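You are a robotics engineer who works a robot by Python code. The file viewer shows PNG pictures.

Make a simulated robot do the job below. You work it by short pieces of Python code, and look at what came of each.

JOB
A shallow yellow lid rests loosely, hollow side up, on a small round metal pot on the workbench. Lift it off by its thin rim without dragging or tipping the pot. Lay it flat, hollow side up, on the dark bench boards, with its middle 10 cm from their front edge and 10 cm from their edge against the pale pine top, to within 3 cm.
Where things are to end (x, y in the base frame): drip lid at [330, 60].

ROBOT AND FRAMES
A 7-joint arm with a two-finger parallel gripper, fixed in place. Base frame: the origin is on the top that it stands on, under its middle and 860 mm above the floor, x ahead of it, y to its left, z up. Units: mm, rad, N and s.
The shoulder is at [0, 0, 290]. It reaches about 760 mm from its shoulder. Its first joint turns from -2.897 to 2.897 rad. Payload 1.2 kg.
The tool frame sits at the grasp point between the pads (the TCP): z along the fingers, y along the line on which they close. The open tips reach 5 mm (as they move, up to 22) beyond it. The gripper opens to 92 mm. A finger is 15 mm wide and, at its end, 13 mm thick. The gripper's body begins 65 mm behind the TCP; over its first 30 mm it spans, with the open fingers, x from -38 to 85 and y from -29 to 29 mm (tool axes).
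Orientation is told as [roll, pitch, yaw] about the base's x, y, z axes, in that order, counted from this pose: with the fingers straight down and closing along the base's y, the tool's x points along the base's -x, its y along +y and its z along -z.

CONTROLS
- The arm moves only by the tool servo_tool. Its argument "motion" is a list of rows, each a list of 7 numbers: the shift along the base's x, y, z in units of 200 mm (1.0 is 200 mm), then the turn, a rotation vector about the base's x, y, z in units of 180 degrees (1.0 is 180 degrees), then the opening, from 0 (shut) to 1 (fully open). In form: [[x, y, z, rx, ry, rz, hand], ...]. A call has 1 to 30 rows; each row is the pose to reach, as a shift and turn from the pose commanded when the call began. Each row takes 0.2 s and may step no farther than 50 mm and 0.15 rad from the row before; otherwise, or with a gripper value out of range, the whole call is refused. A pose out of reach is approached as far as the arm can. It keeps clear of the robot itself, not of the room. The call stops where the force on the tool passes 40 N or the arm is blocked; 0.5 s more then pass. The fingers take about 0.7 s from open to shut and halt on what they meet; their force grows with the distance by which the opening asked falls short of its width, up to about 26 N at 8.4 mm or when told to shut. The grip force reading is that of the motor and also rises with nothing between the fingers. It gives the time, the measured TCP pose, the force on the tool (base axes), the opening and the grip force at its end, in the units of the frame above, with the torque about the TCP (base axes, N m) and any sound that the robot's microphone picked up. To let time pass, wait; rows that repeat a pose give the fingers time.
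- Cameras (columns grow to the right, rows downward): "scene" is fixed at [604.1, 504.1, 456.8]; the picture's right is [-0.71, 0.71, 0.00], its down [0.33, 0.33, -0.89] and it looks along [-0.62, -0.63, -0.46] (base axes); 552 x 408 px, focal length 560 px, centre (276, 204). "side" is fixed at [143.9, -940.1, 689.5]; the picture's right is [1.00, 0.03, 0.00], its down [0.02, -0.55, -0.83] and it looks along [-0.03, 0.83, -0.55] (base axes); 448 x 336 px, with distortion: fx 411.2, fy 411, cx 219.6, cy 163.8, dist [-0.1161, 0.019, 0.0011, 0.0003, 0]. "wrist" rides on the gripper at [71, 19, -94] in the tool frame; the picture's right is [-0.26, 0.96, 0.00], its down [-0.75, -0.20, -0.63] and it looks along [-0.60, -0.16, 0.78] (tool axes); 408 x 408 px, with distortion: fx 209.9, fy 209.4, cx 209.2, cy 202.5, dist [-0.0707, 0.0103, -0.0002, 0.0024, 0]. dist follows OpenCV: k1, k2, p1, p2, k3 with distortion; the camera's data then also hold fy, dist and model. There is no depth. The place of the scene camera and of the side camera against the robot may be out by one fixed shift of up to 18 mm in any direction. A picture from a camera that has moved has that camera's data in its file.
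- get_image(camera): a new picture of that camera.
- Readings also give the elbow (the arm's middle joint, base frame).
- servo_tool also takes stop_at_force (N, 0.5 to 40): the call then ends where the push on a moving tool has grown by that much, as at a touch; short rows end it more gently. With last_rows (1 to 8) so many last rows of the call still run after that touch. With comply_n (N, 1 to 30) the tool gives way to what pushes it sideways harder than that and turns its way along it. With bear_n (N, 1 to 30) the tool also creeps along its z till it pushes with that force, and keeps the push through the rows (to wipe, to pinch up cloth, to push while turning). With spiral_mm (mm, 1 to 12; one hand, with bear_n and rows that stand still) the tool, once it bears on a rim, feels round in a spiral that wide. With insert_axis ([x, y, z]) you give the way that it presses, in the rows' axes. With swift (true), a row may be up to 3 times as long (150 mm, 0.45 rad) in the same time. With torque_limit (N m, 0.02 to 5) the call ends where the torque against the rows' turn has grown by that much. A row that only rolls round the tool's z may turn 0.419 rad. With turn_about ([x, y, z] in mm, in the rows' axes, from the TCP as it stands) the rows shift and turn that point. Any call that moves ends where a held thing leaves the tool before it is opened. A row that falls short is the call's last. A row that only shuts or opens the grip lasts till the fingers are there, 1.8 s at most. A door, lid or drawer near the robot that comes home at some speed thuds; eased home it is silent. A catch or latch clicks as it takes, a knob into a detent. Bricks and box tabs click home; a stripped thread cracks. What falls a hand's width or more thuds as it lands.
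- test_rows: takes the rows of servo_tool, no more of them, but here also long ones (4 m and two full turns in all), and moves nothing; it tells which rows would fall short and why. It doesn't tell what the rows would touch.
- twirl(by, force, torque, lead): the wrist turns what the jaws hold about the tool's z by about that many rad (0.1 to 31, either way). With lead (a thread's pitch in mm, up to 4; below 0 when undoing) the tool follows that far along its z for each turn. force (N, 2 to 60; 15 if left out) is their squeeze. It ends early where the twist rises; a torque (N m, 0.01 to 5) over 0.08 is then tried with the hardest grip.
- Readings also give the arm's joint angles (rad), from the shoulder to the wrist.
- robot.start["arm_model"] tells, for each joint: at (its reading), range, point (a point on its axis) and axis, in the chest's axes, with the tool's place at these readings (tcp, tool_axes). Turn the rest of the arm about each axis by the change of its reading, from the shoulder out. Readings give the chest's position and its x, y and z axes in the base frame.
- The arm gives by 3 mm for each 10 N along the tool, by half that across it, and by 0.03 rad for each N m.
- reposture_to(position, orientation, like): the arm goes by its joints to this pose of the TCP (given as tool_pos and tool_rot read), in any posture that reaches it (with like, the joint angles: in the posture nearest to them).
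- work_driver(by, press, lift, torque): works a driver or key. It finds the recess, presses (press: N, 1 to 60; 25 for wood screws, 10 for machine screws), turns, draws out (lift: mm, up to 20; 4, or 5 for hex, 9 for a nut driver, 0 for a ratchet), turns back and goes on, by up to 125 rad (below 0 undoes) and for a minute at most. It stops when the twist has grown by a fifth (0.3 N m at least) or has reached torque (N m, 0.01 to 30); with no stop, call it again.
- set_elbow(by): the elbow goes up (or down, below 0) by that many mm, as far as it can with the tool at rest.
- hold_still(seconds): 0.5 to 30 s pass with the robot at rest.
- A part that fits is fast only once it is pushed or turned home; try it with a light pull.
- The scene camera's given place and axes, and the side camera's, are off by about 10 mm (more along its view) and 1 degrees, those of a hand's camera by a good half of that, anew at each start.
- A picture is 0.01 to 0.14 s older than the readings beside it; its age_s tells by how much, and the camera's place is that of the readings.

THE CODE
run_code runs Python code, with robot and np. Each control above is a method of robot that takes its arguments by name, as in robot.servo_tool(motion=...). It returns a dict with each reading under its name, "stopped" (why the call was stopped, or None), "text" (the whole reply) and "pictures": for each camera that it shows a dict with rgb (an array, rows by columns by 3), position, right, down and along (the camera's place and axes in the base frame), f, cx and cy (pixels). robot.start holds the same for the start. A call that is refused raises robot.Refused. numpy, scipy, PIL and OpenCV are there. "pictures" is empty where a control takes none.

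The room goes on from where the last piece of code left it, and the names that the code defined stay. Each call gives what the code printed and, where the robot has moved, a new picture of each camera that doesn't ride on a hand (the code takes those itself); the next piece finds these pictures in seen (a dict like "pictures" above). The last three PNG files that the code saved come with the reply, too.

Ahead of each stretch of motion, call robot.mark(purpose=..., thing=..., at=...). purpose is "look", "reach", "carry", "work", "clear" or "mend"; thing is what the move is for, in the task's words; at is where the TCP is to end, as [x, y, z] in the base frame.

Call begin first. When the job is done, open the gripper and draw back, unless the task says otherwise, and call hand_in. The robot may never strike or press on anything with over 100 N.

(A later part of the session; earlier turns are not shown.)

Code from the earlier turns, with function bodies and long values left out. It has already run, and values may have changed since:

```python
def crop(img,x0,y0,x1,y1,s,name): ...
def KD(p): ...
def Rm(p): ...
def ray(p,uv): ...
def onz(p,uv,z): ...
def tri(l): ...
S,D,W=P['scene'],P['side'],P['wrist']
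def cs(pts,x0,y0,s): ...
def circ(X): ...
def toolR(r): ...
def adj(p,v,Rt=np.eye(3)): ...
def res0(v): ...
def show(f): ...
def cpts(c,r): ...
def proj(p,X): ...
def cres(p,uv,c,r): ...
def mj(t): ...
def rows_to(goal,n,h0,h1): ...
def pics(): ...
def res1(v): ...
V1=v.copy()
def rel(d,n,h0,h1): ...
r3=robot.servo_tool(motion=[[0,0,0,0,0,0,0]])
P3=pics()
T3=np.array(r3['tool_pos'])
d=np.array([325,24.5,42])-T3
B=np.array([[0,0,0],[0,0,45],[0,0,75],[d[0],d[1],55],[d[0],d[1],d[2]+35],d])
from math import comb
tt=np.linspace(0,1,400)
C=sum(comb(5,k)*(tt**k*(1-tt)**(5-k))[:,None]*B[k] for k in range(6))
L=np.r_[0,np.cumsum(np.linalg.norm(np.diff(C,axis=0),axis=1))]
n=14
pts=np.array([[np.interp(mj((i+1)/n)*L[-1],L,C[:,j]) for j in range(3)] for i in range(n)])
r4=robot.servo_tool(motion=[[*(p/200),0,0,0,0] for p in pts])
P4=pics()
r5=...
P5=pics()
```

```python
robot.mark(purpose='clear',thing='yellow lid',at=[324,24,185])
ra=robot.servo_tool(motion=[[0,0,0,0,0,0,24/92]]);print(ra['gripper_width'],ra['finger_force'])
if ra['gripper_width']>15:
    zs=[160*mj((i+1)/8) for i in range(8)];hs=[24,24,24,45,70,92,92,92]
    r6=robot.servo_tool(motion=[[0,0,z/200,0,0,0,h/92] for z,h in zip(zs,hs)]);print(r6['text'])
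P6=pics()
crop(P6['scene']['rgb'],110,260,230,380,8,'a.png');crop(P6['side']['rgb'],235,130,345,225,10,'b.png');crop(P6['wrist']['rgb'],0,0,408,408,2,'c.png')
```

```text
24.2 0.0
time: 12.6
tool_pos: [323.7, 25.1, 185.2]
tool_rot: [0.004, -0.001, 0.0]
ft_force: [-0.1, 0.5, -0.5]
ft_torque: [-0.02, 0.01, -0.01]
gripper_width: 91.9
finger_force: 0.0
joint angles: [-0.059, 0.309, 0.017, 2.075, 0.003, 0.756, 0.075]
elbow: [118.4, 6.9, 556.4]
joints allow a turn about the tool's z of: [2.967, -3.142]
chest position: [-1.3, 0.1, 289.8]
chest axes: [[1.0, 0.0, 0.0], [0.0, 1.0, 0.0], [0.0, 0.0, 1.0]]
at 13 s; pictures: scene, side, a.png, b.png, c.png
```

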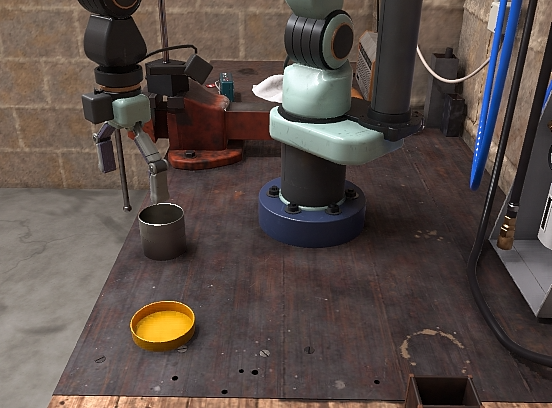

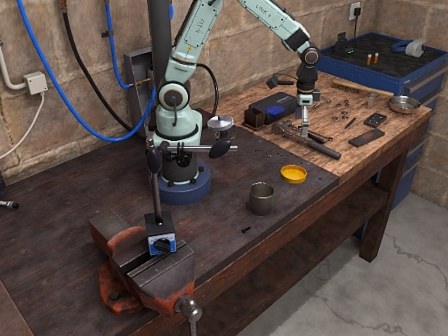

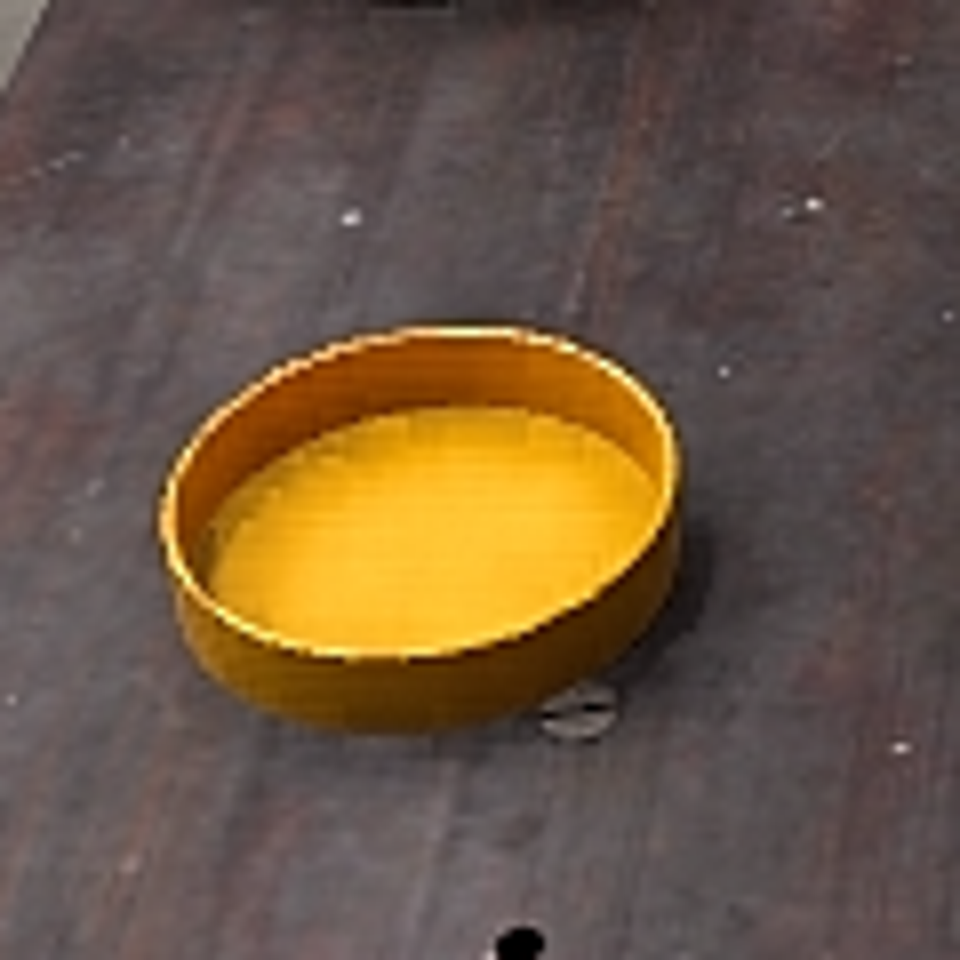

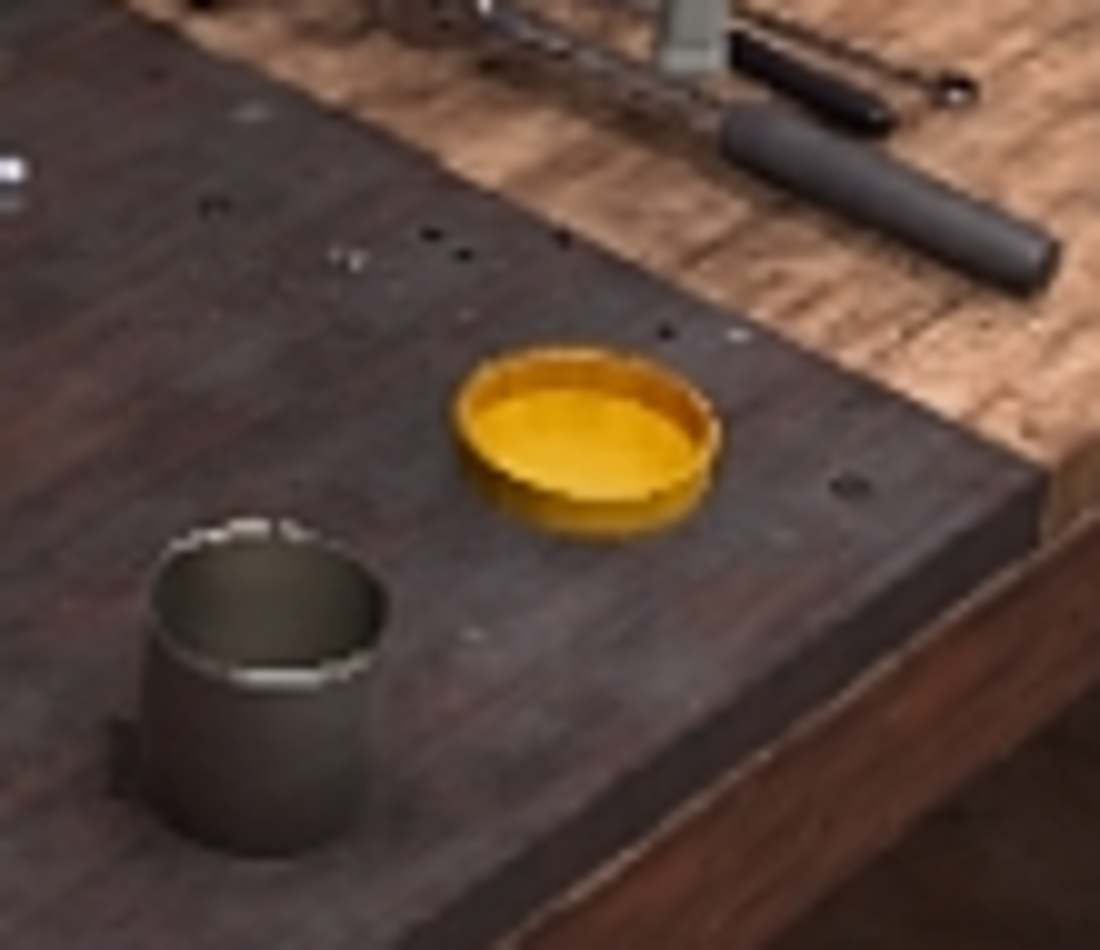

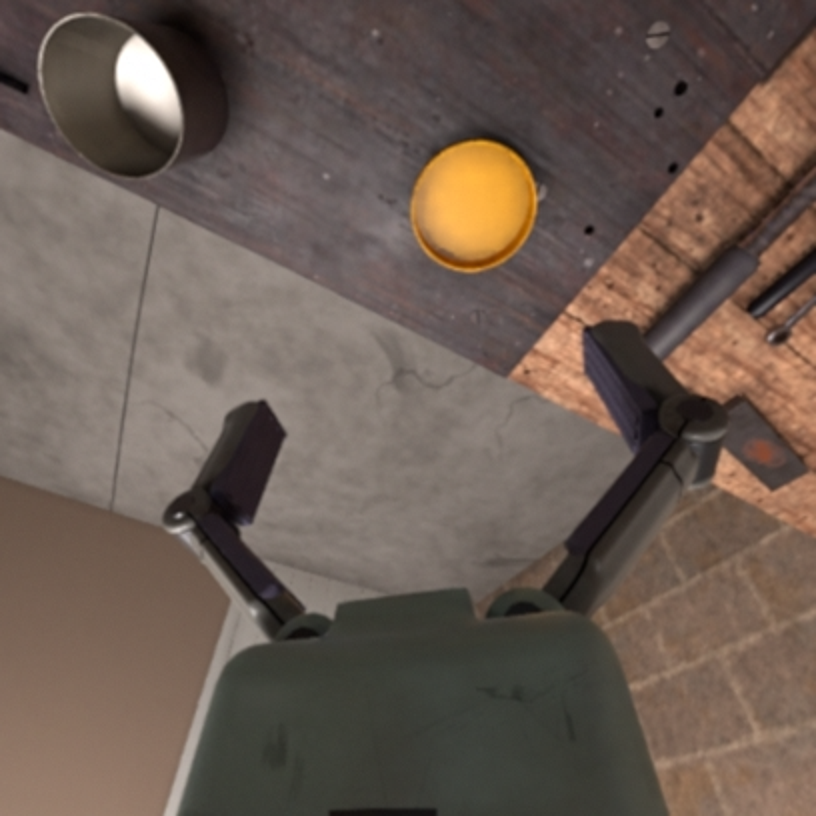

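```python
s=adj(S,V1[:6])
c=circ(onz(s,cs([(166,520),(195,445),(270,378),(360,340),(460,330),(570,348),(650,402),(673,470),(645,550),(570,610),(470,648),(370,657),(260,636),(190,585)],110,260,8),14.5));print(c)
for nm,e in [('front',[(135,219),(52,394.5)]),('pine',[(52,394.5),(400,400)])]:
    a,b=onz(s,e,0)[:,:2];u=(b-a)/np.linalg.norm(b-a);q=c[:2]-a;print(nm,abs(u[0]*q[1]-u[1]*q[0]))
```

```text
[323.8  58.8  36.9   0.3]
front 95.74400908064995
pine 102.20341254012685
at 13 s; pictures: none, as the robot has not moved
```

Request:
hand_in()

```text
Handed in.
```

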